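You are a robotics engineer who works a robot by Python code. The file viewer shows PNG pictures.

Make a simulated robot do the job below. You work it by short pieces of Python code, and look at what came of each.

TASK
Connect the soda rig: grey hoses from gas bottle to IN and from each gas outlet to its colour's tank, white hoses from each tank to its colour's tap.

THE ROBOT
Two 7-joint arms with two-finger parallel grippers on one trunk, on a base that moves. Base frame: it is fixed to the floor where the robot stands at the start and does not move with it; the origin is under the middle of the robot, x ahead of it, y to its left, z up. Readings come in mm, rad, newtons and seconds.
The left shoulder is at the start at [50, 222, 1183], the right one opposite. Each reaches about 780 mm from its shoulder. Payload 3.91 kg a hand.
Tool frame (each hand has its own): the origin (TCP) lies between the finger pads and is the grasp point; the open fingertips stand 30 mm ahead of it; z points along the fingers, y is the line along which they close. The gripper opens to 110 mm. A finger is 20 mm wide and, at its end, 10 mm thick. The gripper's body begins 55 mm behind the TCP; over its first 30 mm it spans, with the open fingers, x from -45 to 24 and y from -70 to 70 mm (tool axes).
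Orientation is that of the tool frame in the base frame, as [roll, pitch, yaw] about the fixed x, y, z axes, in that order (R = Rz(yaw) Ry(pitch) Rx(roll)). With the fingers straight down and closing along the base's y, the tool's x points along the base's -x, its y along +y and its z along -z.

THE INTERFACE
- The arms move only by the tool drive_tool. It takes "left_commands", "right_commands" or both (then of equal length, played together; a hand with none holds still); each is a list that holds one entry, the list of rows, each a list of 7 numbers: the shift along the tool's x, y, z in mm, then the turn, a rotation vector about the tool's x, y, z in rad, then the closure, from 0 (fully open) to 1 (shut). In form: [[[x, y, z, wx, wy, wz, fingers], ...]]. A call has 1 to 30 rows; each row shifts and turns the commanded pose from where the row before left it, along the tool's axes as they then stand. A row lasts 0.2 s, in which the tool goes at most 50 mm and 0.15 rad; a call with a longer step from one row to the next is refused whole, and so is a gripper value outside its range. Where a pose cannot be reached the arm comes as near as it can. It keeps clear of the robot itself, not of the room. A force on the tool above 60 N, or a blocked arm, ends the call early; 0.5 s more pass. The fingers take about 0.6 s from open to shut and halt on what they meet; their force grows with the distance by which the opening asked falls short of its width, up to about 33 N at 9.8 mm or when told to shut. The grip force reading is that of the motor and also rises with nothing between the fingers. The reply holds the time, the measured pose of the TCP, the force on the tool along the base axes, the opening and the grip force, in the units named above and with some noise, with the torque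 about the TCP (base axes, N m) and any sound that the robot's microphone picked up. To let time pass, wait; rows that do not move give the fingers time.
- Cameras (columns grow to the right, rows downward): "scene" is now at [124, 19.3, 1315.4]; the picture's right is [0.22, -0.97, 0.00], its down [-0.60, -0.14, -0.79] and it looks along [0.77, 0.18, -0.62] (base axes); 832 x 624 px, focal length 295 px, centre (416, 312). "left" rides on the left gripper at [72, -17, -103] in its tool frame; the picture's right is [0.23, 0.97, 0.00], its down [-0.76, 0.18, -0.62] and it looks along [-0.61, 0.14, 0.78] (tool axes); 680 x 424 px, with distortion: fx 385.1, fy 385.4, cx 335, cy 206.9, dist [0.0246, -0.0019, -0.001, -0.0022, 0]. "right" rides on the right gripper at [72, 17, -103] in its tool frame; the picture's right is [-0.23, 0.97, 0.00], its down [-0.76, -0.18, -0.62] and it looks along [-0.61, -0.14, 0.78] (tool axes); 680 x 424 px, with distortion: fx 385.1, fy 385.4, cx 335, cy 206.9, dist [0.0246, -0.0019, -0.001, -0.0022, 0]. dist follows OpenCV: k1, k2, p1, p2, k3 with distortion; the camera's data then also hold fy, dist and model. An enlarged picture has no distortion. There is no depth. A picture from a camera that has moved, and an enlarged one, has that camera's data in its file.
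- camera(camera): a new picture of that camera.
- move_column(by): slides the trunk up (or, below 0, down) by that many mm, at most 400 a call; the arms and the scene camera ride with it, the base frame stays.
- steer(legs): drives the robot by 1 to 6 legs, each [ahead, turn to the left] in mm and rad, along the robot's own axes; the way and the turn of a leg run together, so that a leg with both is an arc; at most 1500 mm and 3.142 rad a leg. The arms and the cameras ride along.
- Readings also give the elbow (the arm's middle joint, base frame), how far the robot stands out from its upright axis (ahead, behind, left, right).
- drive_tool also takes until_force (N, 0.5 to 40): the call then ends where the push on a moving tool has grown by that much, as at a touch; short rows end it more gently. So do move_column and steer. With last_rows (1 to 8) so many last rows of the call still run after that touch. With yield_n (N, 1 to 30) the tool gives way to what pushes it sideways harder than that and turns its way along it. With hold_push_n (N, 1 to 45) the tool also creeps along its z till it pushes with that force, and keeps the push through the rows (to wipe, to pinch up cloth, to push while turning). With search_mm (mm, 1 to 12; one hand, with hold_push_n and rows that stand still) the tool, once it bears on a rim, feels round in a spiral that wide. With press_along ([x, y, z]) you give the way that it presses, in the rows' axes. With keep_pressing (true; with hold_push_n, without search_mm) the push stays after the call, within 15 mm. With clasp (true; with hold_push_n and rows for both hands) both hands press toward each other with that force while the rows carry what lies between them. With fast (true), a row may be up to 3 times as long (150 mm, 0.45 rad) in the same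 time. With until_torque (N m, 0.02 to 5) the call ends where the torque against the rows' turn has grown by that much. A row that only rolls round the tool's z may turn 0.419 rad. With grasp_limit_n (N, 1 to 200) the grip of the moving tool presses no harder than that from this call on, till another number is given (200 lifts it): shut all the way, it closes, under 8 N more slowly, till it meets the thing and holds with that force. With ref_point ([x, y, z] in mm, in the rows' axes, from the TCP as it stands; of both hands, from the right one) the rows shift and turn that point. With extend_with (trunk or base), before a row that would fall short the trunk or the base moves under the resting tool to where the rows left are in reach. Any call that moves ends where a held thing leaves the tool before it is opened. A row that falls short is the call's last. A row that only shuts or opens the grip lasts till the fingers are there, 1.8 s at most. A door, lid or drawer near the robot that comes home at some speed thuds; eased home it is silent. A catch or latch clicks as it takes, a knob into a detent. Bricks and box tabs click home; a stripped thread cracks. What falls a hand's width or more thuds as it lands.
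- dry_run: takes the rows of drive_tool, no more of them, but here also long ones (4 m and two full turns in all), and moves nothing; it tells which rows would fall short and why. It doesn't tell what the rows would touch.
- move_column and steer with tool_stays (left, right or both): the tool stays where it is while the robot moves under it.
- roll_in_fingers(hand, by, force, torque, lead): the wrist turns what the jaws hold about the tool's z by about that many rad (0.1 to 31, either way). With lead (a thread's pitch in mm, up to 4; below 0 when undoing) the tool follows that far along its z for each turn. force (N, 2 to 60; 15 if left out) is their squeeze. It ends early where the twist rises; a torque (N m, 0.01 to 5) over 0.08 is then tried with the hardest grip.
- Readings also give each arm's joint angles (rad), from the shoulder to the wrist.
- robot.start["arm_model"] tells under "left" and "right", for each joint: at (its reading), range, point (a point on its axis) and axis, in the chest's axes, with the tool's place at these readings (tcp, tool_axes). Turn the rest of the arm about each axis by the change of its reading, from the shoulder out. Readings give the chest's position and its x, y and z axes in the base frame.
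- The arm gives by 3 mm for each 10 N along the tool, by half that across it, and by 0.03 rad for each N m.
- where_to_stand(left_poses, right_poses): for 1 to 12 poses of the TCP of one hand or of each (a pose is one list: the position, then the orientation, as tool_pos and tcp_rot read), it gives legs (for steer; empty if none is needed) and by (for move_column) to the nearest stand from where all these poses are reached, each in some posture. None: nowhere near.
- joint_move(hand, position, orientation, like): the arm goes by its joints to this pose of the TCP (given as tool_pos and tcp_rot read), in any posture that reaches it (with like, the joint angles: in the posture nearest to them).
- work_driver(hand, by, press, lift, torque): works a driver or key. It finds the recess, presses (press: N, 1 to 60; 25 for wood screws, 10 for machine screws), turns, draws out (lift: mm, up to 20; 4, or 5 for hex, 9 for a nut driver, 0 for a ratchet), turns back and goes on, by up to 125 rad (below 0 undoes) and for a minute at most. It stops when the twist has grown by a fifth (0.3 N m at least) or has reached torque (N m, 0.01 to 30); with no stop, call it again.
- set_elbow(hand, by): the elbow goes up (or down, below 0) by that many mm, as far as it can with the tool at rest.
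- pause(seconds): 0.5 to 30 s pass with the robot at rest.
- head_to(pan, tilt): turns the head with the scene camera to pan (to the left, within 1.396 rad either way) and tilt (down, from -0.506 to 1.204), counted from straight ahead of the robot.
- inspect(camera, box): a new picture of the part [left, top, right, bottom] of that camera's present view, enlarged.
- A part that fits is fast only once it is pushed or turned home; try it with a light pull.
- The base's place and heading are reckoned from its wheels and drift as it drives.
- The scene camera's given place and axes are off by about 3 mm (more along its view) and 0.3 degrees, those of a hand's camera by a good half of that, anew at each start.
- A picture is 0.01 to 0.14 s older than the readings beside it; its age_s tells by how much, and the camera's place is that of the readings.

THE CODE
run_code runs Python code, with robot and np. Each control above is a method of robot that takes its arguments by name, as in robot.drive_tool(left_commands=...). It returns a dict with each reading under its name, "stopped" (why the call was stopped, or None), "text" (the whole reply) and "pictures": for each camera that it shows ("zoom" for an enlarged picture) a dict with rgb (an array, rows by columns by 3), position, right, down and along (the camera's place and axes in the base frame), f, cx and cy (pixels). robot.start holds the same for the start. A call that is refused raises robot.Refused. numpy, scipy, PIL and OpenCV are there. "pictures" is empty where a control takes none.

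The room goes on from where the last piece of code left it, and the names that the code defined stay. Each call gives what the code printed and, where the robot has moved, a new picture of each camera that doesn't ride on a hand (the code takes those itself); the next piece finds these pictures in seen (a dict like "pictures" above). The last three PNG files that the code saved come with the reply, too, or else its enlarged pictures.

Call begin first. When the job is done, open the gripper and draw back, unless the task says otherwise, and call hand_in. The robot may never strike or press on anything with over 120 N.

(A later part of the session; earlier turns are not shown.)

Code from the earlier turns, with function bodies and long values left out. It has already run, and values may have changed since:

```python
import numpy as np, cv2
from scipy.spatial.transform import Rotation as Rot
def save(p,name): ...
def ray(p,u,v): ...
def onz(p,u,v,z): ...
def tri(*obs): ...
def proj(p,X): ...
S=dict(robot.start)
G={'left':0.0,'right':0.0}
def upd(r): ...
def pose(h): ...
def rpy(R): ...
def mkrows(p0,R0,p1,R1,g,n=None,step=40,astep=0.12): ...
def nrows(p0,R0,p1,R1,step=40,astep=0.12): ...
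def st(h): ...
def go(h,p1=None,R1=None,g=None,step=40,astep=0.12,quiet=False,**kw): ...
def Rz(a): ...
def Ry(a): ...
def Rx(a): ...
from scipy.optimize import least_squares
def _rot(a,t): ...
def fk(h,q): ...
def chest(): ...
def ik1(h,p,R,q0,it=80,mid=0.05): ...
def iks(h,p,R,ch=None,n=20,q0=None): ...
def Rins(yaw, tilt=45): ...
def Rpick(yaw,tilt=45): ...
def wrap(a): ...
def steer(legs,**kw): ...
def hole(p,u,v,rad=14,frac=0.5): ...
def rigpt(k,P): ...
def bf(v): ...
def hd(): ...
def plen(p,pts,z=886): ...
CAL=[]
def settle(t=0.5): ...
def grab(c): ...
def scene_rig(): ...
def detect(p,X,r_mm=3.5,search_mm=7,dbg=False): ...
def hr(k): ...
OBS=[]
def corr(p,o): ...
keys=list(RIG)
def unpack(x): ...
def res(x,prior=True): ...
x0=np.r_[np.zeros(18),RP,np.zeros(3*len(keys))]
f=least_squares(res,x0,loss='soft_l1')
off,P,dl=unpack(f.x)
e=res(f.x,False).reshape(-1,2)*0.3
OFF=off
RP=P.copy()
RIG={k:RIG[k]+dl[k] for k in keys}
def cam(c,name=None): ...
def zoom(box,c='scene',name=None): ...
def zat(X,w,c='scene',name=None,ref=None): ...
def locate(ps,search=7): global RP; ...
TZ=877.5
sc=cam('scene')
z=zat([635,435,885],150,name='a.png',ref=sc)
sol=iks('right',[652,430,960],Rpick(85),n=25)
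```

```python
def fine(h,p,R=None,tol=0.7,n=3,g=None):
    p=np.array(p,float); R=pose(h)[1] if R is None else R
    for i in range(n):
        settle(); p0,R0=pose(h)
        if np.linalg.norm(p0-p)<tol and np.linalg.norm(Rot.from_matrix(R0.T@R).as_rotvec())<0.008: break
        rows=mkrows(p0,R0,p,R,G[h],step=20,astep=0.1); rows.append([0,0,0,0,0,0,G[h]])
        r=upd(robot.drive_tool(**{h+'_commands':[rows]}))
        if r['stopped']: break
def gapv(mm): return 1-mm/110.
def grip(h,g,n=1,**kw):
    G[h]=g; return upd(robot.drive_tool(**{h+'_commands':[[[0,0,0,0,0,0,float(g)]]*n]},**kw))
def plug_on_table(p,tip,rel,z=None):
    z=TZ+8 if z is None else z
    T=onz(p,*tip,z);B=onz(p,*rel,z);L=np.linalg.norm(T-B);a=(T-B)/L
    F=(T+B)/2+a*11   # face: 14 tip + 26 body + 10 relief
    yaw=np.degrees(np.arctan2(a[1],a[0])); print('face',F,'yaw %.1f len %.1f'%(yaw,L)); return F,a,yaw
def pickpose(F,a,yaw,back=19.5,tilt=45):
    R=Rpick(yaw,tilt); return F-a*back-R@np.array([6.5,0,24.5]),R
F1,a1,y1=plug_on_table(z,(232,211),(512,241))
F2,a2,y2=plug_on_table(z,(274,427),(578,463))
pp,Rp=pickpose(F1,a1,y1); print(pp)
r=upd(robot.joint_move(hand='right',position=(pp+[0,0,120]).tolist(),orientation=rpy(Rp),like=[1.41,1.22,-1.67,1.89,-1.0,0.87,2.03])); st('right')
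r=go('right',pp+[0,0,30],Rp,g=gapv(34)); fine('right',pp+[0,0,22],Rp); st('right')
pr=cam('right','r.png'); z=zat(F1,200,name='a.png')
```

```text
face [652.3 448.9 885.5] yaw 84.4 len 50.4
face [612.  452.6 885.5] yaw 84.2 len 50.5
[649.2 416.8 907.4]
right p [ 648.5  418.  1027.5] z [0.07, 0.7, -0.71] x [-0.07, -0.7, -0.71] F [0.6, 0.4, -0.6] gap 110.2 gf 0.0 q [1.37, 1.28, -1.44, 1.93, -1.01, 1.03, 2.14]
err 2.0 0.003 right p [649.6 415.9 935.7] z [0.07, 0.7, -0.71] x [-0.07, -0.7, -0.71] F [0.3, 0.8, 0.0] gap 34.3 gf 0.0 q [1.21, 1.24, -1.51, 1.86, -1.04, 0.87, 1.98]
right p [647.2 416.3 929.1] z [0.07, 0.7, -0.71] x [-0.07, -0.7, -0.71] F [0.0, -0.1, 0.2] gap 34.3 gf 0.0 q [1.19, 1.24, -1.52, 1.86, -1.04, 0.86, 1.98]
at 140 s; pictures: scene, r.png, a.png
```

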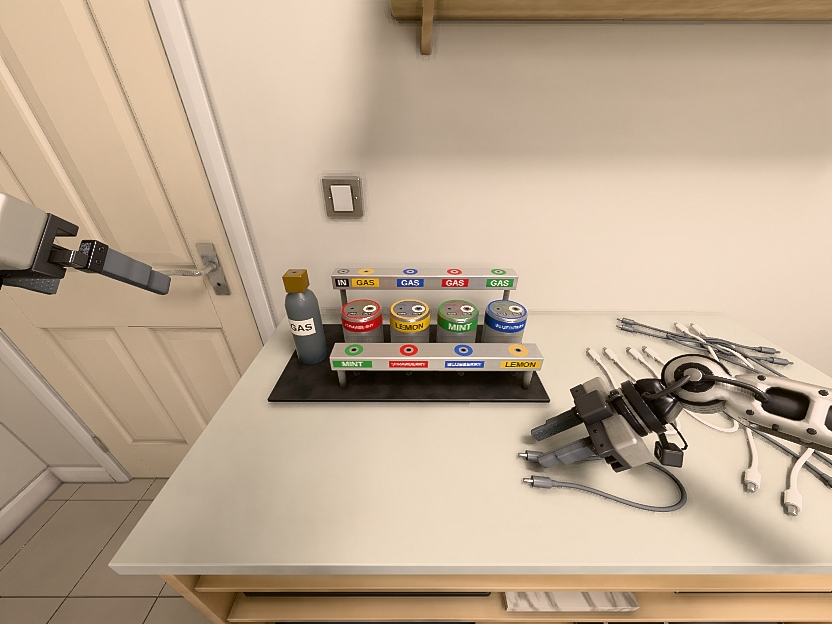

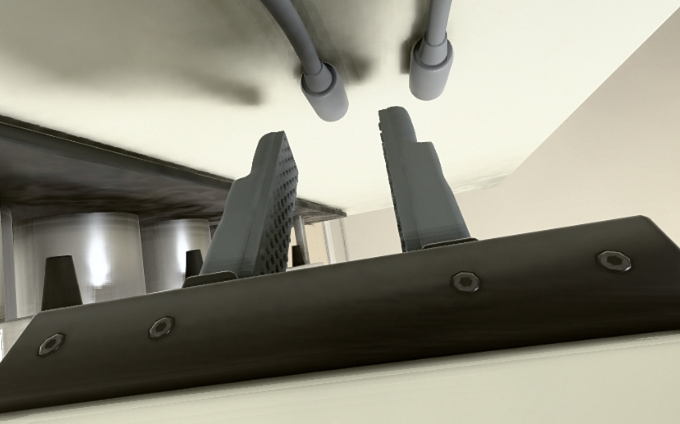

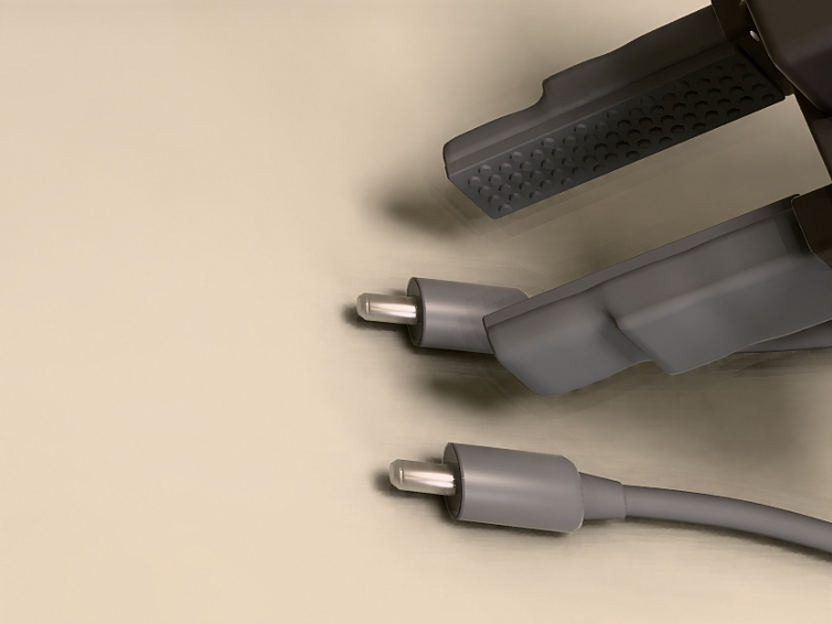

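```python
for i in range(6):
    settle(); print(S['right_tool_pos'],S['right_tcp_rot'],S['chest position'],S['right_ft_force'])
def shift(h,d,n=None,still=0,**kw):
    p0,R0=pose(h); d=np.array(d,float)
    rows=mkrows(p0,R0,p0+d,R0,G[h],n=n)+[[0,0,0,0,0,0,G[h]]]*still
    return upd(robot.drive_tool(**{h+'_commands':[rows]},**kw))
for d in ([1,0,0],[1,0,0],[1,0,0],[-1,0,0]):
    shift('right',d,still=2); print(d,S['right_tool_pos'])
```

```text
[647.2, 416.4, 929.1] [3.138, 0.785, -1.673] [236.1, 619.2, 1181.3] [-0.5, 0.4, 0.1]
[647.2, 416.5, 929.2] [3.139, 0.786, -1.671] [236.1, 619.2, 1181.3] [-0.1, 0.0, 0.0]
[647.2, 416.4, 929.2] [3.139, 0.786, -1.671] [236.1, 619.2, 1181.3] [0.4, 0.1, -0.4]
[647.2, 416.4, 929.2] [3.139, 0.786, -1.671] [236.1, 619.2, 1181.3] [1.0, 0.3, 0.0]
[647.2, 416.4, 929.2] [3.139, 0.786, -1.671] [236.1, 619.2, 1181.3] [0.3, 1.1, 0.2]
[647.2, 416.4, 929.2] [3.139, 0.786, -1.671] [236.1, 619.2, 1181.3] [0.2, 0.7, 0.2]
[1, 0, 0] [650.2, 416.5, 928.5]
[1, 0, 0] [651.4, 415.7, 930.3]
[1, 0, 0] [652.9, 415.6, 929.1]
[-1, 0, 0] [651.5, 415.9, 931.0]
at 145 s; pictures: scene
```

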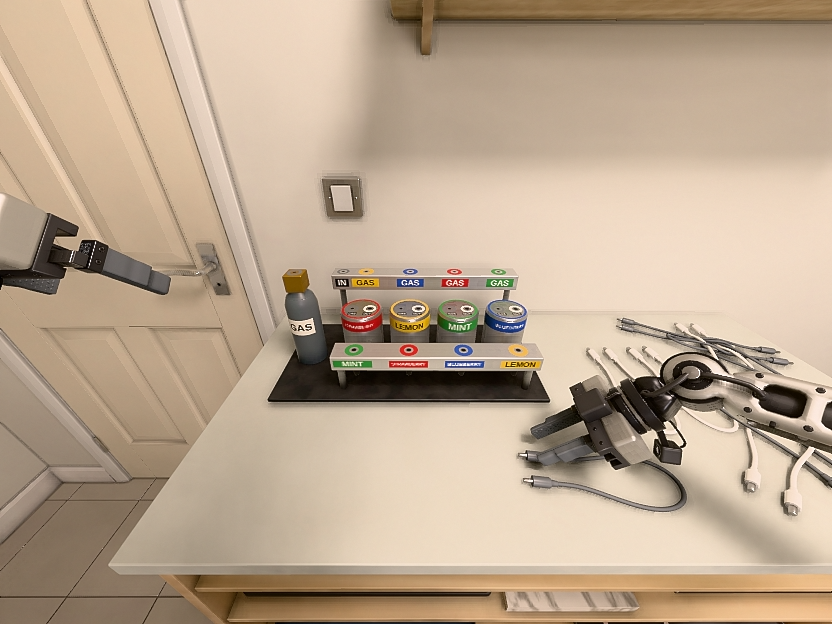

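```python
def fine(h,p,R=None,tol=0.9,n=5,w=(1,1,1)):
    p=np.array(p,float); R=pose(h)[1] if R is None else R
    settle()
    for i in range(n):
        p0,R0=pose(h); e=np.linalg.norm((p0-p)*w); rv=Rot.from_matrix(R0.T@R).as_rotvec(); ea=np.linalg.norm(rv)
        if e<tol and ea<0.012: break
        k=1.0 if e>3 else 0.6; ka=1.0 if ea>0.02 else 0.5
        rows=mkrows(p0,R0,p0+(p-p0)*k,R0@Rot.from_rotvec(rv*ka).as_matrix(),G[h],step=20,astep=0.1); rows+=[[0,0,0,0,0,0,G[h]]]*2
        r=upd(robot.drive_tool(**{h+'_commands':[rows]}))
        if r['stopped']: break
fine('right',pp+[0,0,8],Rp); st('right')
r=shift('right',[0,0,-14],n=14,until_force=4); st('right'); print(r['text'])
```

```text
right p [648.7 415.5 915.6] z [0.07, 0.7, -0.71] x [-0.07, -0.7, -0.71] F [0.2, 0.3, -1.1] gap 34.3 gf 0.1 q [1.16, 1.22, -1.52, 1.84, -1.04, 0.84, 1.95]
STOPPED: stopped in row 11 (right hand): the force on the tool changed by as much as was asked; the commanded pose now lies on the row's line, as far along as the tool got
right p [647.7 414.6 908.1] z [0.07, 0.7, -0.71] x [-0.07, -0.7, -0.71] F [0.4, 0.6, 1.2] gap 34.2 gf 0.0 q [1.15, 1.22, -1.52, 1.83, -1.04, 0.83, 1.93]
clock: 152.0
left_tool_pos: [628.9, 957.5, 1200.8]
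left_tcp_rot: [3.141, -0.789, 0.019]
left_ft_force: [0.1, 0.2, -0.4]
left_ft_torque: [-0.06, 0.0, -0.01]
left_finger_gap: 110.4
left_grasp_force: 0.0
left_joint angles: [1.115, 1.388, -0.412, 2.267, -1.756, 1.62, 0.757]
left_elbow: [337.1, 1137.4, 1172.4]
right_tool_pos: [647.7, 414.6, 908.1]
right_tcp_rot: [3.139, 0.786, -1.674]
right_ft_force: [0.4, 0.6, 1.2]
right_ft_torque: [0.02, 0.0, -0.02]
right_finger_gap: 34.2
right_grasp_force: 0.0
right_joint angles: [1.147, 1.218, -1.525, 1.827, -1.04, 0.829, 1.927]
right_elbow: [406.6, 128.9, 1134.8]
right joints allow a turn about the tool's z of: [1.047, -5.061]
trunk travel left (down, up): [-424.0, 59.0]
robot x, y, heading: [236.1, 617.9, 0.022]
stands out: [461.0, 293.0, 582.0, 557.0]
chest position: [236.1, 619.2, 1181.3]
chest axes: [[0.9998, 0.0204, 0.0001], [-0.0204, 0.9998, 0.0], [-0.0001, 0.0, 1.0]]
head pan, tilt: [-0.002, 0.548]
stops so far: 1
stopped in row 11 (right hand): the force on the tool changed by as much as was asked; the commanded pose now lies on the row's line, as far along as the tool got
at 152 s; pictures: scene
```

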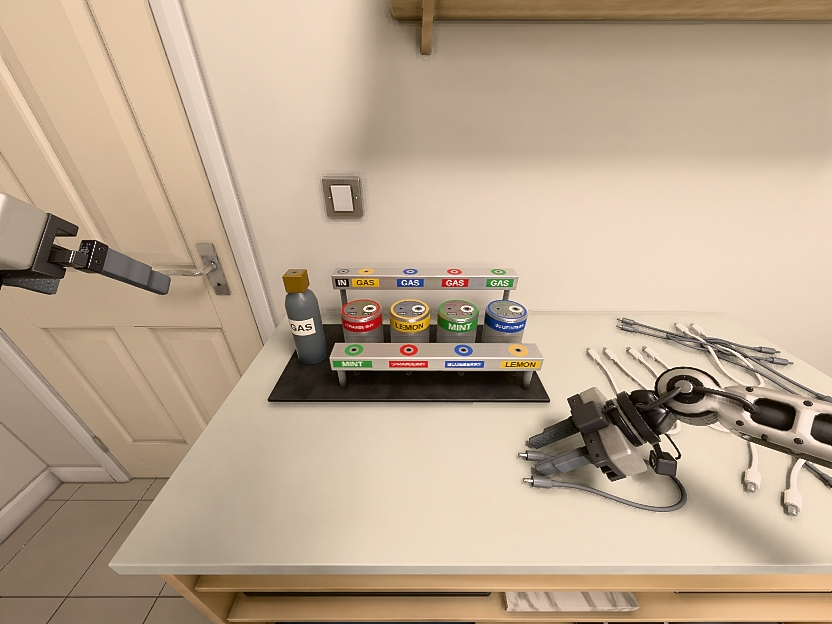

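```python
r=grip('right',gapv(22),2); r=grip('right',1.0); st('right')
pr=cam('right','r.png')
r=shift('right',[0,0,40],n=4,still=2); st('right')
z=zat(pose('right')[0]+[0,25,-20],120,name='a.png')
pr=cam('right','r2.png')
```

```text
right p [649.4 415.6 909. ] z [0.07, 0.7, -0.71] x [-0.07, -0.7, -0.71] F [-0.2, -0.7, 0.6] gap 13.6 gf 33.2 q [1.15, 1.22, -1.52, 1.83, -1.04, 0.83, 1.93]
right p [649.2 415.8 948.7] z [0.07, 0.7, -0.71] x [-0.07, -0.7, -0.71] F [0.3, 1.3, -0.2] gap 13.6 gf 32.7 q [1.22, 1.25, -1.48, 1.88, -1.04, 0.9, 2.01]
at 155 s; pictures: scene, r.png, a.png, r2.png
```

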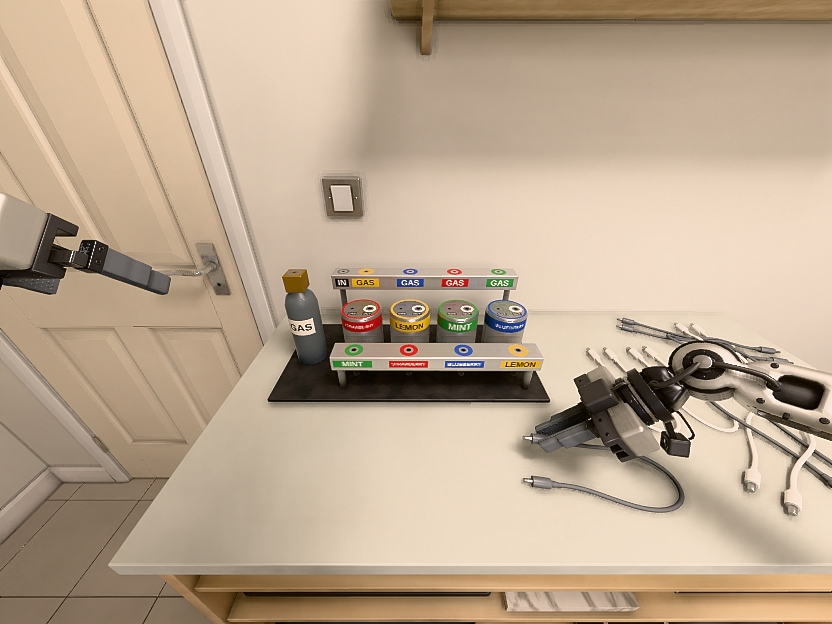

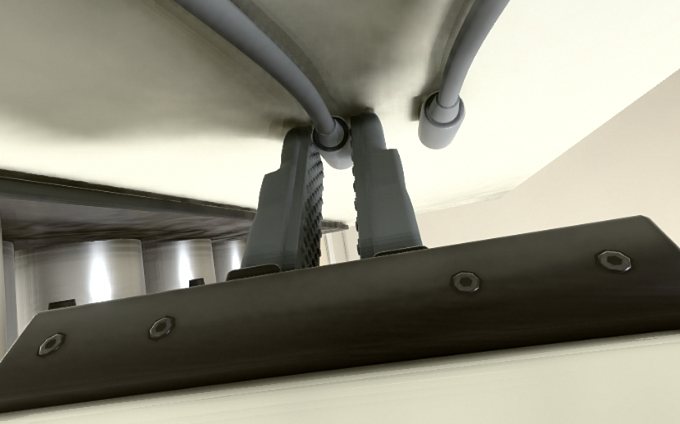

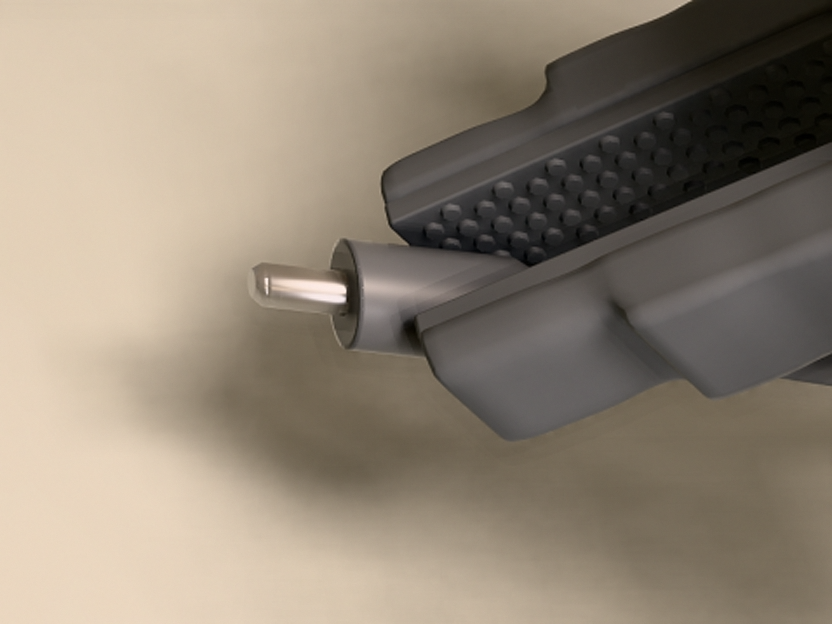

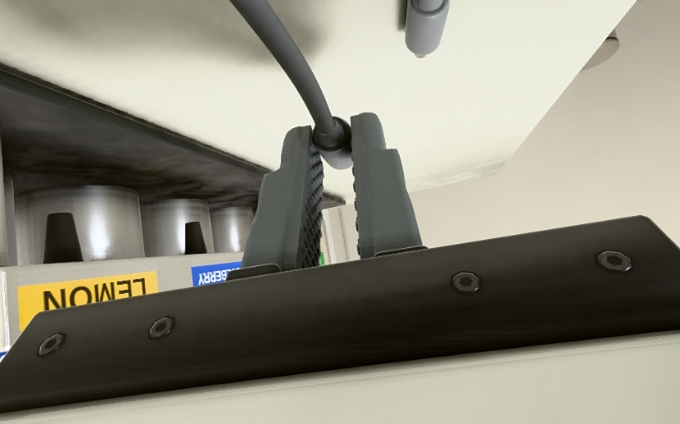

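```python
r=go('right',[630,420,1080],Rp,step=20)
save(cam('scene'),'a.png')
r=go('right',[630,430,1230],Rp,step=20)
settle(1.0)
```

```text
err 3.5 0.007 right p [ 627.8  422.5 1081. ] z [0.07, 0.7, -0.71] x [-0.07, -0.7, -0.71] F [0.6, -0.3, 0.2] gap 0.0 gf 23.1 q [1.45, 1.33, -1.31, 2.03, -0.98, 1.14, 2.3]
STOPPED: stopped in row 2 (right hand): the held thing left the tool; the commanded pose is now the measured one
err 148.9 0.003 right p [ 627.9  422.1 1081.3] z [0.07, 0.7, -0.71] x [-0.07, -0.7, -0.71] F [0.3, -0.1, 0.6] gap 0.0 gf 23.3 q [1.44, 1.33, -1.3, 2.02, -0.98, 1.15, 2.3]
at 158 s; pictures: scene, a.png
```

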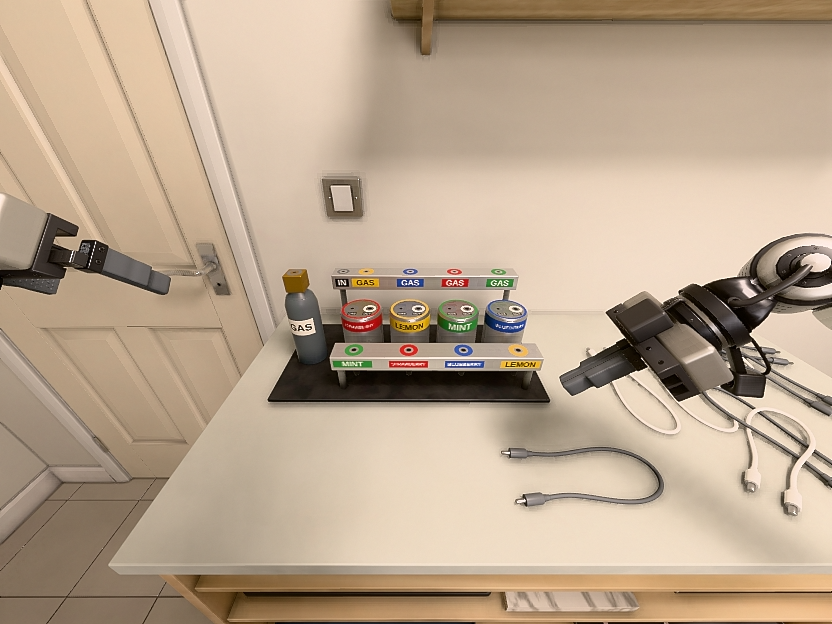

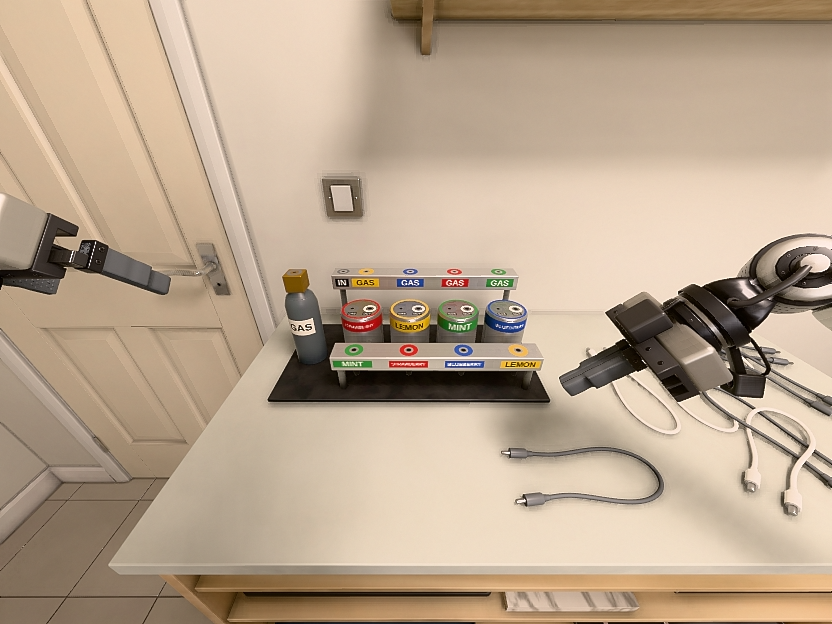

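```python
TZ=878.5
r=go('right',[600,330,1120],Rins(90,0)@Ry(0) if False else Rp,g=gapv(36))
z=zat([635,460,885],170,name='a.png')
```

```text
err 1.5 0.002 right p [ 600.   329.3 1121.3] z [0.07, 0.7, -0.71] x [-0.07, -0.7, -0.71] F [-0.1, -0.4, 0.3] gap 36.2 gf 0.0 q [1.47, 1.55, -1.21, 1.93, -0.81, 1.4, 2.11]
at 159 s; pictures: scene, a.png
```

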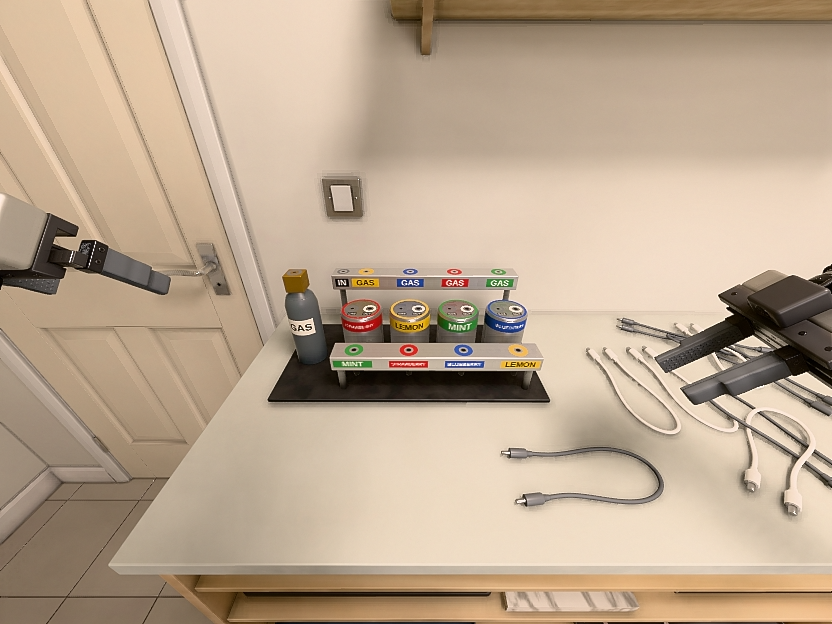

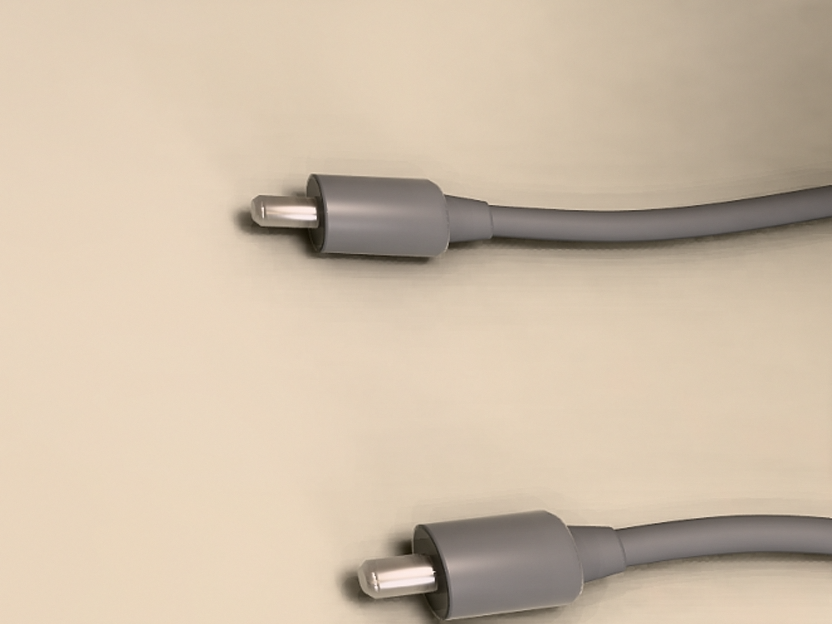

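```python
F1,a1,y1=plug_on_table(z,(250,210),(492,221))
def bestq(h,p,R,ref=None,n=12,wref=0.15,ch=None,minel=None):
    ref=np.array(S[h+'_joint angles'] if ref is None else ref)
    sol=iks(h,p,R,n=n,q0=ref,ch=ch)
    sol=[s for s in sol if s['q'][1]>-0.1 and s['el'][2]>(minel or 1030)]
    if not sol: return None
    return max(sol,key=lambda s:min(s['m'],0.45)-wref*np.linalg.norm(s['q']-ref))
def jm(h,p,R,ref=None):
    s=bestq(h,p,R,ref)
    if s is None: print('no ik'); raise RuntimeError('no ik')
    r=upd(robot.joint_move(hand=h,position=[float(v) for v in p],orientation=rpy(R),like=s['q'].tolist())); st(h); return r
C1=F1-a1*14; R1=Rins(y1,0); pg=np.array([C1[0],C1[1],TZ+30])
jm('right',pg+[0,0,110],R1)
r=go('right',pg+[0,0,25],R1); fine('right',pg+[0,0,20],R1)
pr=cam('right','r.png')
fine('right',pg+[0,0,6],R1,tol=1.2)
r=shift('right',[0,0,-12],n=12,until_force=4); st('right')
```

```text
face [655.5 475.  886.5] yaw 88.3 len 50.7
right p [ 654.5  460.7 1018. ] z [-0.0, -0.0, -1.0] x [0.03, 1.0, -0.0] F [-0.7, 0.2, -0.5] gap 36.2 gf 0.0 q [1.68, 0.78, -1.62, 1.91, -1.49, 1.57, -0.39]
err 2.9 0.006 right p [654.2 461.  930.7] z [0.0, 0.01, -1.0] x [0.03, 1.0, 0.01] F [0.1, -0.6, 0.2] gap 36.2 gf 0.1 q [1.52, 0.78, -1.71, 1.9, -1.66, 1.41, -0.39]
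STOPPED: stopped in row 7 (right hand): the force on the tool changed by as much as was asked; the commanded pose now lies on the row's line, as far along as the tool got
right p [654.4 461.1 909.7] z [0.0, -0.0, -1.0] x [0.03, 1.0, -0.0] F [-0.8, -0.3, -0.5] gap 36.2 gf 0.1 q [1.49, 0.76, -1.75, 1.88, -1.7, 1.37, -0.38]
at 174 s; pictures: scene, r.png
```

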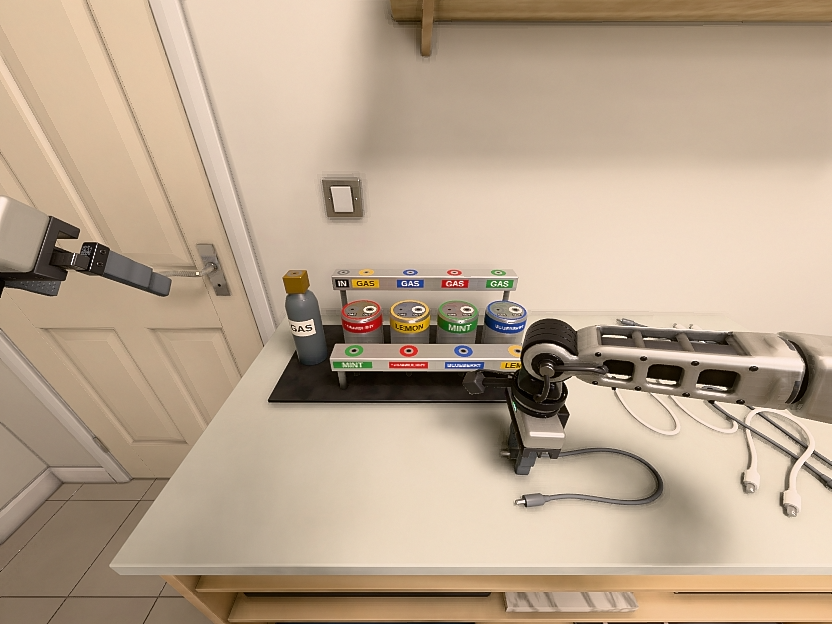

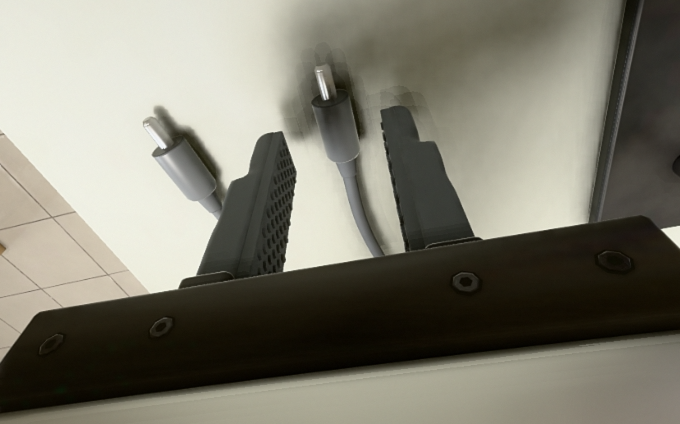

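```python
r=shift('right',[0,0,-1],n=1,still=3); st('right')
r=grip('right',gapv(22),2); r=grip('right',1.0,grasp_limit_n=20); st('right')
ims=[cam('right')['rgb'][40:240,230:450]]
for dz in (30,60,60):
    r=shift('right',[0,0,dz],n=6,still=2); st('right'); ims.append(cam('right')['rgb'][40:240,230:450])
save(np.hstack(ims),'r.png')
```

```text
right p [654.9 461.3 909.3] z [0.0, -0.0, -1.0] x [0.03, 1.0, -0.0] F [-0.9, -0.9, -0.9] gap 36.2 gf 0.0 q [1.49, 0.76, -1.75, 1.87, -1.7, 1.37, -0.39]
right p [654.8 461.3 909.3] z [0.0, 0.0, -1.0] x [0.03, 1.0, 0.0] F [-0.9, 2.0, 2.4] gap 13.7 gf 19.6 q [1.49, 0.76, -1.75, 1.87, -1.7, 1.36, -0.39]
right p [653.8 460.7 940.7] z [0.0, 0.0, -1.0] x [0.03, 1.0, 0.0] F [-0.3, -0.1, -0.3] gap 13.7 gf 19.1 q [1.54, 0.78, -1.71, 1.9, -1.65, 1.42, -0.39]
right p [ 654.4  463.4 1000.7] z [0.0, 0.0, -1.0] x [0.03, 1.0, 0.0] F [-0.2, 0.3, 0.3] gap 13.7 gf 19.8 q [1.64, 0.78, -1.63, 1.92, -1.53, 1.54, -0.39]
right p [ 654.3  460.9 1057.7] z [0.0, 0.0, -1.0] x [0.03, 1.0, 0.0] F [-0.3, -0.5, -1.4] gap 13.7 gf 19.1 q [1.76, 0.78, -1.59, 1.9, -1.4, 1.64, -0.4]
at 182 s; pictures: scene, r.png
```

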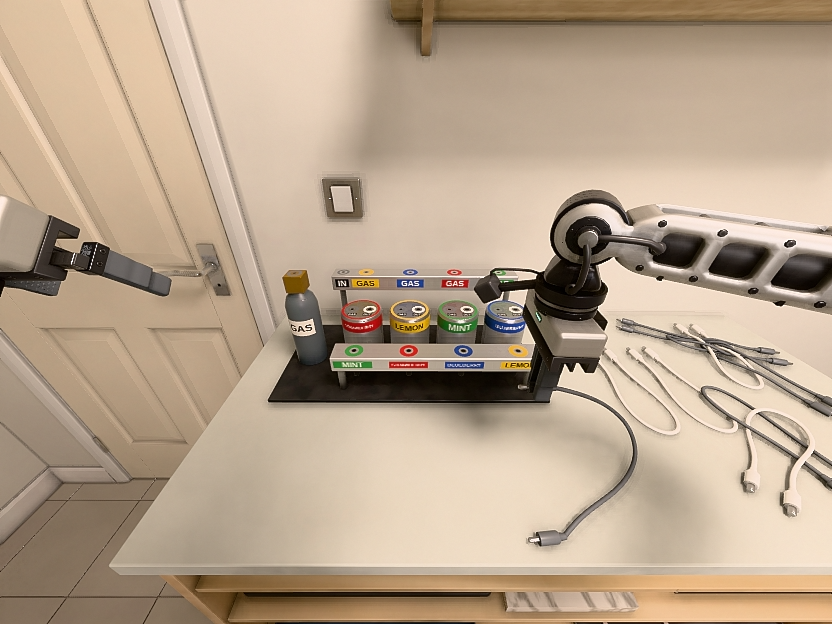

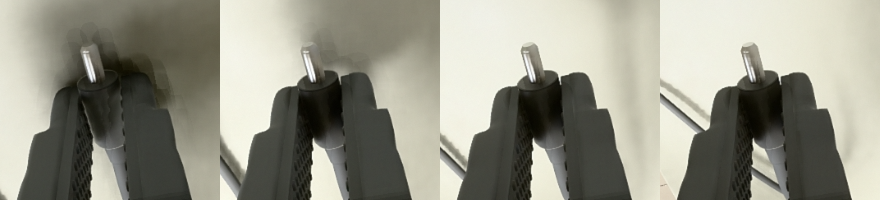

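```python
def hold_chk(h):
    ok=S[h+'_finger_gap']>10
    if not ok: print('LOST',h)
    return ok
r=go('right',[650,500,1170],Rins(75,30),step=15,astep=0.07); hold_chk('right')
save(cam('scene'),'a.png')
r=go('right',[630,560,1330],Rins(55,80),step=15,astep=0.07); hold_chk('right')
settle(1.5)
```

```text
err 2.3 0.002 right p [ 649.1  501.8 1171.1] z [0.13, 0.48, -0.87] x [0.22, 0.84, 0.5] F [-1.2, -0.8, 0.1] gap 13.7 gf 19.8 q [1.8, 0.91, -1.32, 1.92, -1.17, 1.41, -0.2]
err 1.9 0.003 right p [ 631.6  559.1 1329.6] z [0.56, 0.81, -0.17] x [0.1, 0.14, 0.98] F [0.1, -0.4, 0.6] gap 13.7 gf 19.6 q [1.88, 1.04, -1.18, 2.22, -1.64, 0.69, 0.58]
at 190 s; pictures: scene, a.png
```

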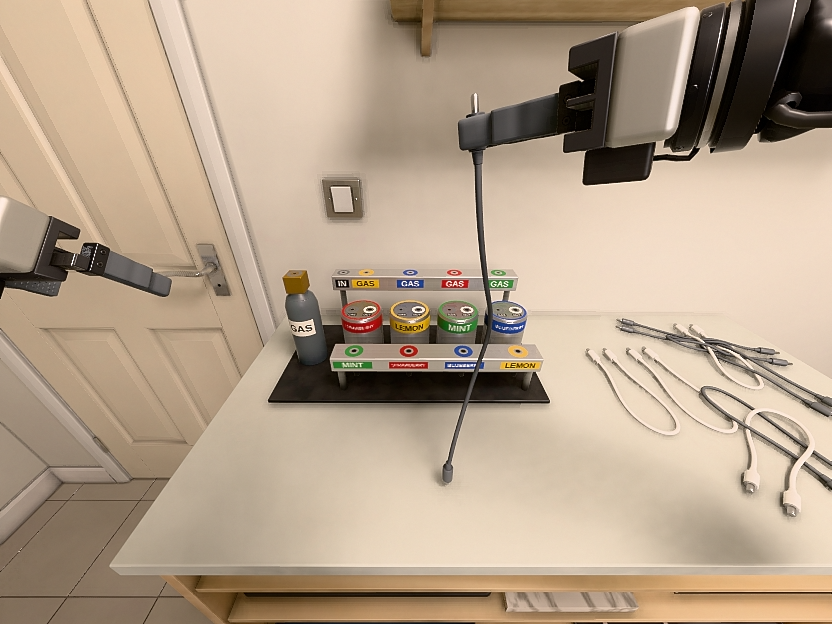

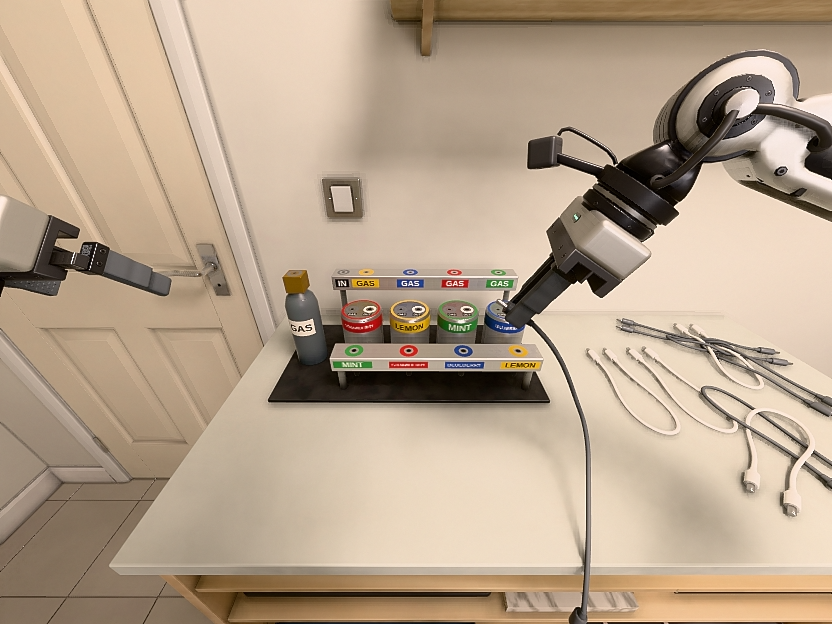

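```python
r=go('right',[630,570,1390],Rins(55,85),step=12); 
r=go('left',[590,720,1050],Rins(-75,65),g=gapv(44))
r=upd(robot.head_to(pan=0.0,tilt=0.75))
settle(2)
pl=cam('left','l.png'); z=zat([620,580,960],200,name='a.png')
```

```text
err 1.2 0.006 right p [ 629.7  570.4 1391.1] z [0.58, 0.81, -0.09] x [0.05, 0.07, 1.0] F [0.5, -0.3, -0.5] gap 13.7 gf 20.0 q [1.95, 0.94, -1.12, 2.12, -1.65, 0.72, 0.64]
err 2.9 0.005 left p [ 588.2  720.7 1052.2] z [0.23, -0.88, -0.42] x [0.11, -0.41, 0.91] F [-0.3, 0.4, -0.3] gap 43.9 gf 0.1 q [0.63, 1.15, -0.73, 2.32, -1.38, 0.71, -0.53]
at 199 s; pictures: scene, l.png, a.png
```

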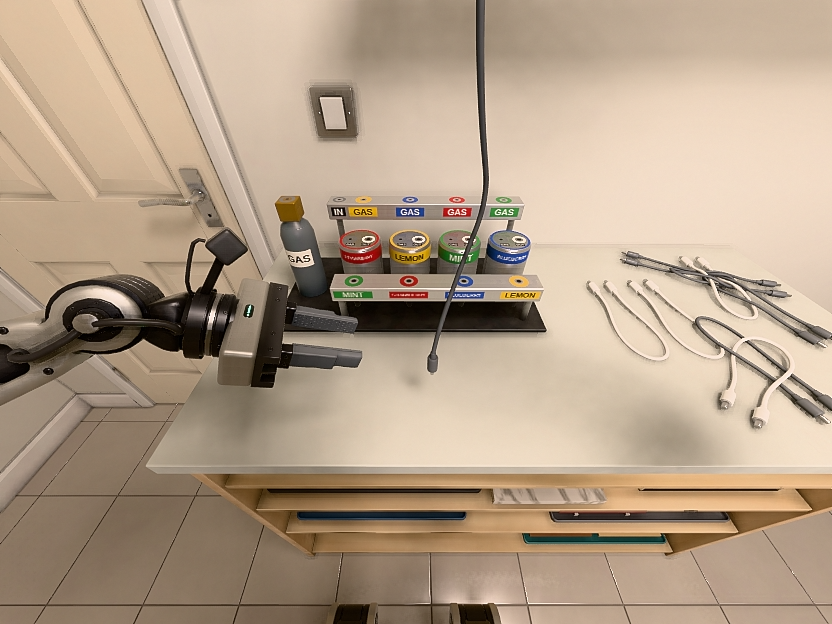

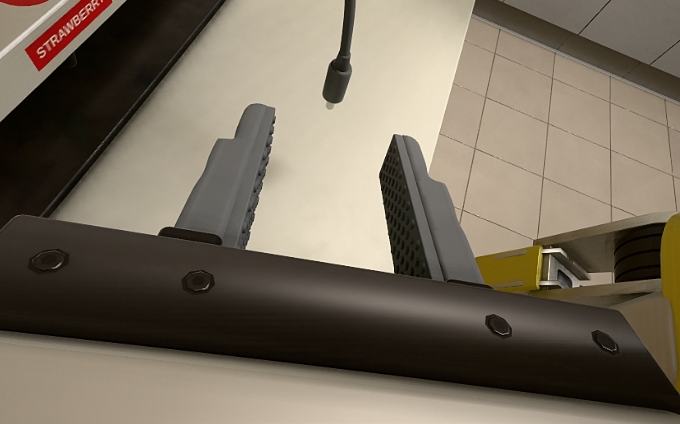

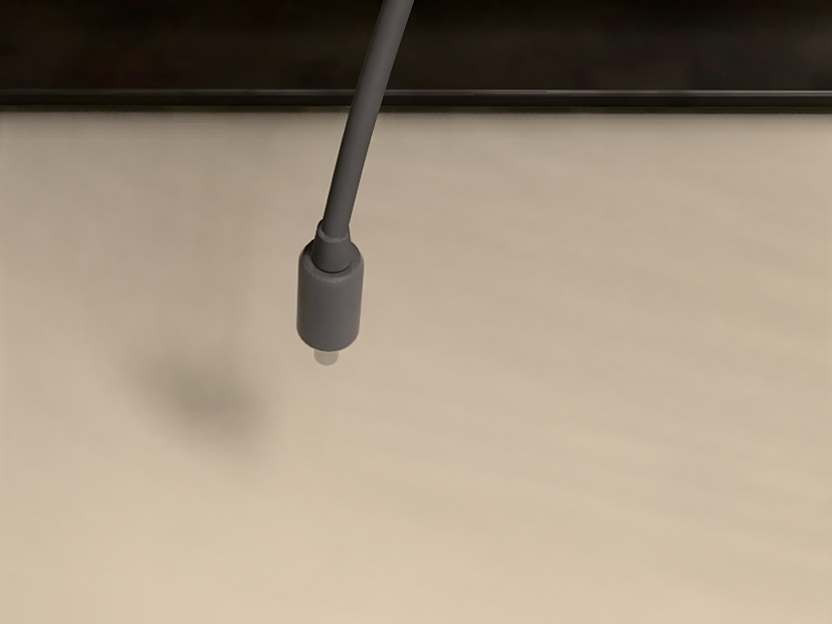

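```python
from scipy.spatial import cKDTree
from scipy.ndimage import map_coordinates, gaussian_filter1d
def projN(p,X):
    d=X-p['position']; c=np.c_[d@p['right'],d@p['down'],d@p['along']]
    x=c[:,0]/c[:,2];y=c[:,1]/c[:,2]
    if 'dist' in p and np.any(p['dist']):
        k1,k2,p1,p2,k3=p['dist']; r2=x*x+y*y; f=1+k1*r2+k2*r2*r2
        x,y=x*f+2*p1*x*y+p2*(r2+2*x*x), y*f+p1*(r2+2*y*y)+2*p2*x*y
    return np.c_[x*p['f']+p['cx'],y*p.get('fy',p['f'])+p['cy']]
def profile(white):
    rt=4.5 if white else 3.1
    return [[(s,rt) for s in np.arange(0,12.6,1.25)]+[(14,rt-1.4)],[(s,8) for s in np.arange(0,-24.1,-1)]+[(-25.4,7.2),(-26,5.8)],[(-26-t,4.8-0.1*t) for t in np.arange(0,10.1,1)]]
_an=np.linspace(0,2*np.pi,72,endpoint=False)
def frame(a,e1=None):
    a=a/np.linalg.norm(a)
    if e1 is None: e1=np.eye(3)[np.abs(a).argmin()]
    e1=e1-a*(e1@a); e1/=np.linalg.norm(e1); return np.c_[e1,np.cross(a,e1),a]
def silh(p,F,M,white,step_mm=1.0):
    parts=[np.array([[r*np.cos(t),r*np.sin(t),s] for s,r in pr for t in _an]) for pr in profile(white)]
    uv=[projN(p,F+L@M.T) for L in parts]; sc=p['f']/((F-p['position'])@p['along'])
    hulls=[cv2.convexHull(u.astype(np.float32)) for u in uv]; Ls=[];Ns=[]
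    for i,hl in enumerate(hulls):
        H=hl[:,0].astype(float); cen=H.mean(0); Hc=np.vstack([H,H[:1]]); seg=np.diff(Hc,axis=0); ln=np.linalg.norm(seg,axis=1); cum=np.r_[0,np.cumsum(ln)]
        tr=cKDTree(uv[i])
        for t in np.arange(0,cum[-1],step_mm*sc):
            j=min(np.searchsorted(cum,t,'right')-1,len(ln)-1); q=Hc[j]+seg[j]*(t-cum[j])/max(ln[j],1e-9); n=np.array([seg[j][1],-seg[j][0]])/max(ln[j],1e-9)
            if n@(q-cen)<0:n=-n
            if any(cv2.pointPolygonTest(hulls[k],(float(q[0]),float(q[1])),True)>-0.5*sc for k in range(3) if k!=i): continue
            dd,ii=tr.query(q,k=6); ii=ii[np.argmax(uv[i][ii]@n-0.05*dd)]; L=parts[i][ii]
            if L[2]<-35.5: continue
            Ls.append(L);Ns.append(n)
    return np.array(Ls),np.array(Ns),sc
def fitplug(ps,F,a,white=False,ws=(3,2,1.2,0.8,0.6),smin=-99,prior=None,show=None,skip=None):
    F=np.array(F,float); M=frame(np.array(a,float))
    ims=[cv2.GaussianBlur(p['rgb'].astype(np.float32),(0,0),max(0.7,0.15*p['f']/((F-p['position'])@p['along']))) for p in ps]
    for w in ws:
        dat=[]
        for p,im in zip(ps,ims):
            L,N,sc=silh(p,F,M,white); m=L[:,2]>smin
            if skip is not None: m&=~skip(p,F+L@M.T)
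            L,N=L[m],N[m]
            q=projN(p,F+L@M.T); H,W=im.shape[:2]; m=(q[:,0]>3)&(q[:,0]<W-4)&(q[:,1]>3)&(q[:,1]<H-4); L,N,q=L[m],N[m],q[m]
            if len(L)==0: continue
            ts=np.linspace(-w,w,41)*sc; pts=q[:,None]+N[:,None]*ts[None,:,None]
            pr=np.stack([map_coordinates(im[...,c],[pts[...,1],pts[...,0]],order=1,mode='nearest') for c in range(3)],-1)
            g=np.linalg.norm(np.gradient(pr,axis=1),axis=2)/(ts[1]-ts[0])*sc
            j=(np.sqrt(g)*np.exp(-0.5*(ts/sc/(w*1.0))**2)).argmax(1); gm=g[np.arange(len(j)),j]
            wt=np.clip(gm/40,0,1)
            dat.append((p,L,N,q+N*ts[j][:,None],wt,sc))
        def rs(x):
            M2=M@Rot.from_rotvec([x[3]/30,x[4]/30,0]).as_matrix(); o=[]
            for p,L,N,e,wt,sc in dat: o.append(((projN(p,F+x[:3]+L@M2.T)-e)*N).sum(1)/sc*wt)
            o=np.concatenate(o)/(0.25*w)
            return np.r_[o,x*0.05,prior(F+x[:3],M2[:,2]) if prior else []]
        f=least_squares(rs,np.zeros(5),loss='cauchy'); x=f.x
        F=F+x[:3]; M=M@Rot.from_rotvec([x[3]/30,x[4]/30,0]).as_matrix()
    inl=[float(np.mean((np.abs(((projN(p,F+L@M.T)-e)*N).sum(1)/sc)<0.35)&(wt>0.3))) for p,L,N,e,wt,sc in dat]
    if show: save(overlay(ps,F,M[:,2],white),show)
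    print('plug F',F,'a',np.round(M[:,2],3).tolist(),'inl',np.round(inl,2).tolist())
    return F,M[:,2],inl
def overlay(ps,F,a,white,size=260,mm=45):
    M=frame(np.array(a,float));out=[]
    for p in ps:
        L,N,sc=silh(p,F,M,white,1.5); q=projN(p,F+L@M.T); c=projN(p,(F-a*10)[None])[0]; k=size/(2*mm*sc)
        A=np.array([[k,0,size/2-k*c[0]],[0,k,size/2-k*c[1]]]); im=cv2.warpAffine(p['rgb'],A,(size,size),flags=cv2.INTER_AREA if k<1 else cv2.INTER_CUBIC)
        for u in q*k+A[:,2]: cv2.circle(im,(int(round(u[0])),int(round(u[1]))),0,(0,255,0),1)
        out.append(im)
    return np.hstack(out)
X,e=tri((z,330,292),(pl,337,81)); print(X,e)
zl=zat(X,130,'left')
F,a,_=fitplug([z,zl],X+[0,0,-13],[0,0,-1],show='a.png')
settle(0.7); z=zat(X,130); zl=zat(X,130,'left'); F,a,_=fitplug([z,zl],F,a)
```

```text
[613.5 601.3 976.2] [0.3, 0.3]
plug F [614.5 601.2 962.6] a [0.021, -0.005, -1.0] inl [0.6, 0.46]
plug F [614.5 601.2 962.5] a [0.021, 0.004, -1.0] inl [0.59, 0.45]
at 199 s; pictures: scene, a.png
```

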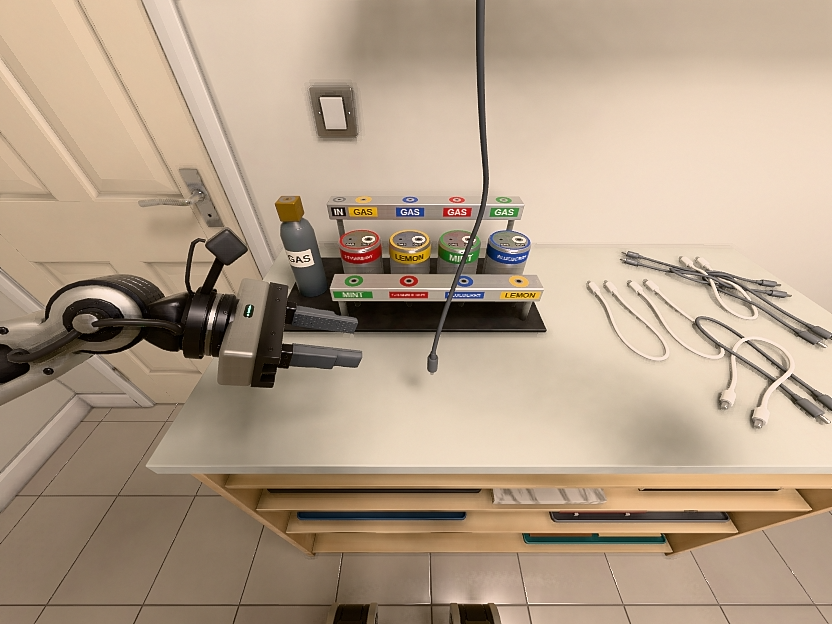

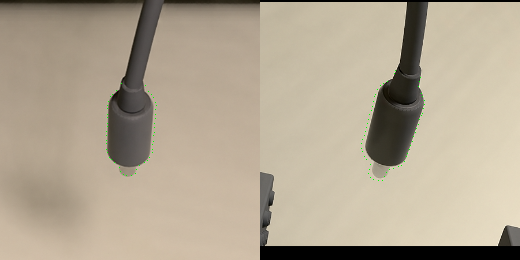

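```python
PR=dict(r=7.5,L=26,rt=3.0,rtw=4.5,rr=4.8)
def profile(white):
    rt=PR['rtw'] if white else PR['rt']; r=PR['r'];L=PR['L']
    return [[(s,rt) for s in np.arange(0,12.6,1.25)]+[(14,rt-1.4)],[(s,r) for s in np.linspace(0,-(L-2),25)]+[(-L+0.6,r-0.7),(-L,r-2)],[(-L-t,PR['rr']-0.1*t) for t in np.arange(0,10.1,1)]]
for r_,L_ in [(7.25,26),(7.5,25),(7.5,26),(7.5,27),(7.75,26)]:
    PR.update(r=r_,L=L_); print(r_,L_,end=' '); fitplug([z,zl],F,a)
PR.update(r=7.5,L=26); F,a,_=fitplug([z,zl],F,a); save(overlay([z,zl],F,a,False,size=400,mm=32),'a.png')
```

```text
7.25 26 plug F [613.8 601.5 963.6] a [0.003, -0.006, -1.0] inl [0.89, 0.92]
7.5 25 plug F [613.8 601.5 964.3] a [0.004, -0.003, -1.0] inl [0.78, 0.94]
7.5 26 plug F [613.9 601.5 963.2] a [0.005, -0.005, -1.0] inl [0.99, 0.76]
7.5 27 plug F [613.9 601.5 962.8] a [0.008, -0.008, -1.0] inl [0.89, 0.76]
7.75 26 plug F [613.9 601.5 963.2] a [0.005, -0.005, -1.0] inl [0.82, 0.71]
plug F [613.9 601.5 963.2] a [0.005, -0.005, -1.0] inl [0.99, 0.76]
at 199 s; pictures: a.png
```

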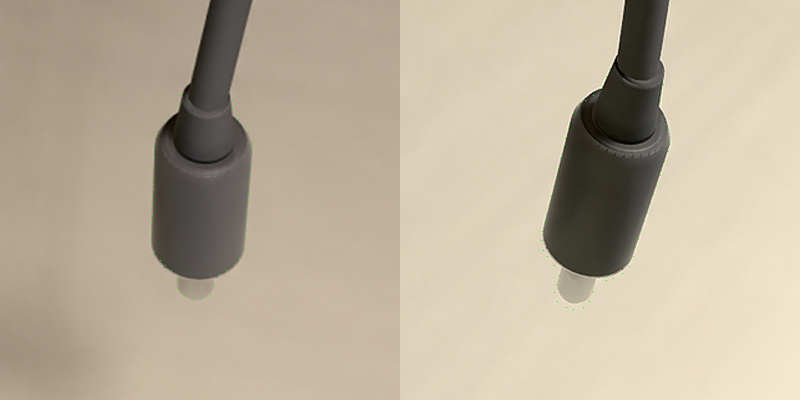

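```python
c45=np.sqrt(.5)
def inhand(w=12,s=32.5,beta=45):
    b=np.radians(beta); at=np.array([-np.sin(b),0,np.cos(b)]); wt=np.array([np.cos(b),0,np.sin(b)]); return w*wt+s*at,at
def align(a_from,a_to):
    v=np.cross(a_from,a_to); n=np.linalg.norm(v)
    return np.eye(3) if n<1e-9 else Rot.from_rotvec(v/n*np.arctan2(n,a_from@a_to)).as_matrix()
DOWN=np.array([0,0,-1.])
def airpose(F,a,yaw,beta=45):
    Ft,at=inhand(beta=beta); R=align(DOWN,a)@Rins(yaw,beta); return F-R@Ft,R
pa,Ra=airpose(F,a,-60); back=Rz(-60)@np.array([-1,0,0.])
r=go('left',pa+back*70+[0,0,10],Ra); fine('left',pa+back*40,Ra)
z=zat(F,130); zl=zat(F-a*10,110,'left'); F,a,_=fitplug([z,zl],F,a,show='a.png')
pa,Ra=airpose(F,a,-60)
r=go('left',pa,Ra,step=10); fine('left',pa,Ra); st('left'); print(pa)
z=zat(F,130,name='b.png'); pl=cam('left','l.png')
```

```text
err 2.1 0.010 left p [ 573.8  671.  1005.3] z [0.36, -0.62, -0.7] x [0.36, -0.6, 0.71] F [-0.3, -0.6, 0.0] gap 43.9 gf 0.1 q [0.8, 0.82, -0.98, 2.45, -2.18, 1.18, 0.36]
plug F [614.6 601.5 961.6] a [0.014, -0.009, -1.0] inl [1.0, 0.71]
err 2.1 0.007 left p [608.7 610.1 993.5] z [0.36, -0.62, -0.7] x [0.35, -0.6, 0.72] F [-0.2, -0.8, 0.7] gap 43.9 gf 0.0 q [0.87, 0.56, -1.09, 2.25, -2.3, 1.21, 0.38]
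left p [607.7 612.7 993.6] z [0.37, -0.62, -0.7] x [0.34, -0.6, 0.72] F [0.0, -0.2, 0.5] gap 43.9 gf 0.1 q [0.87, 0.58, -1.09, 2.26, -2.31, 1.21, 0.38]
[608.2 612.2 993.9]
at 208 s; pictures: scene, a.png, b.png, l.png
```

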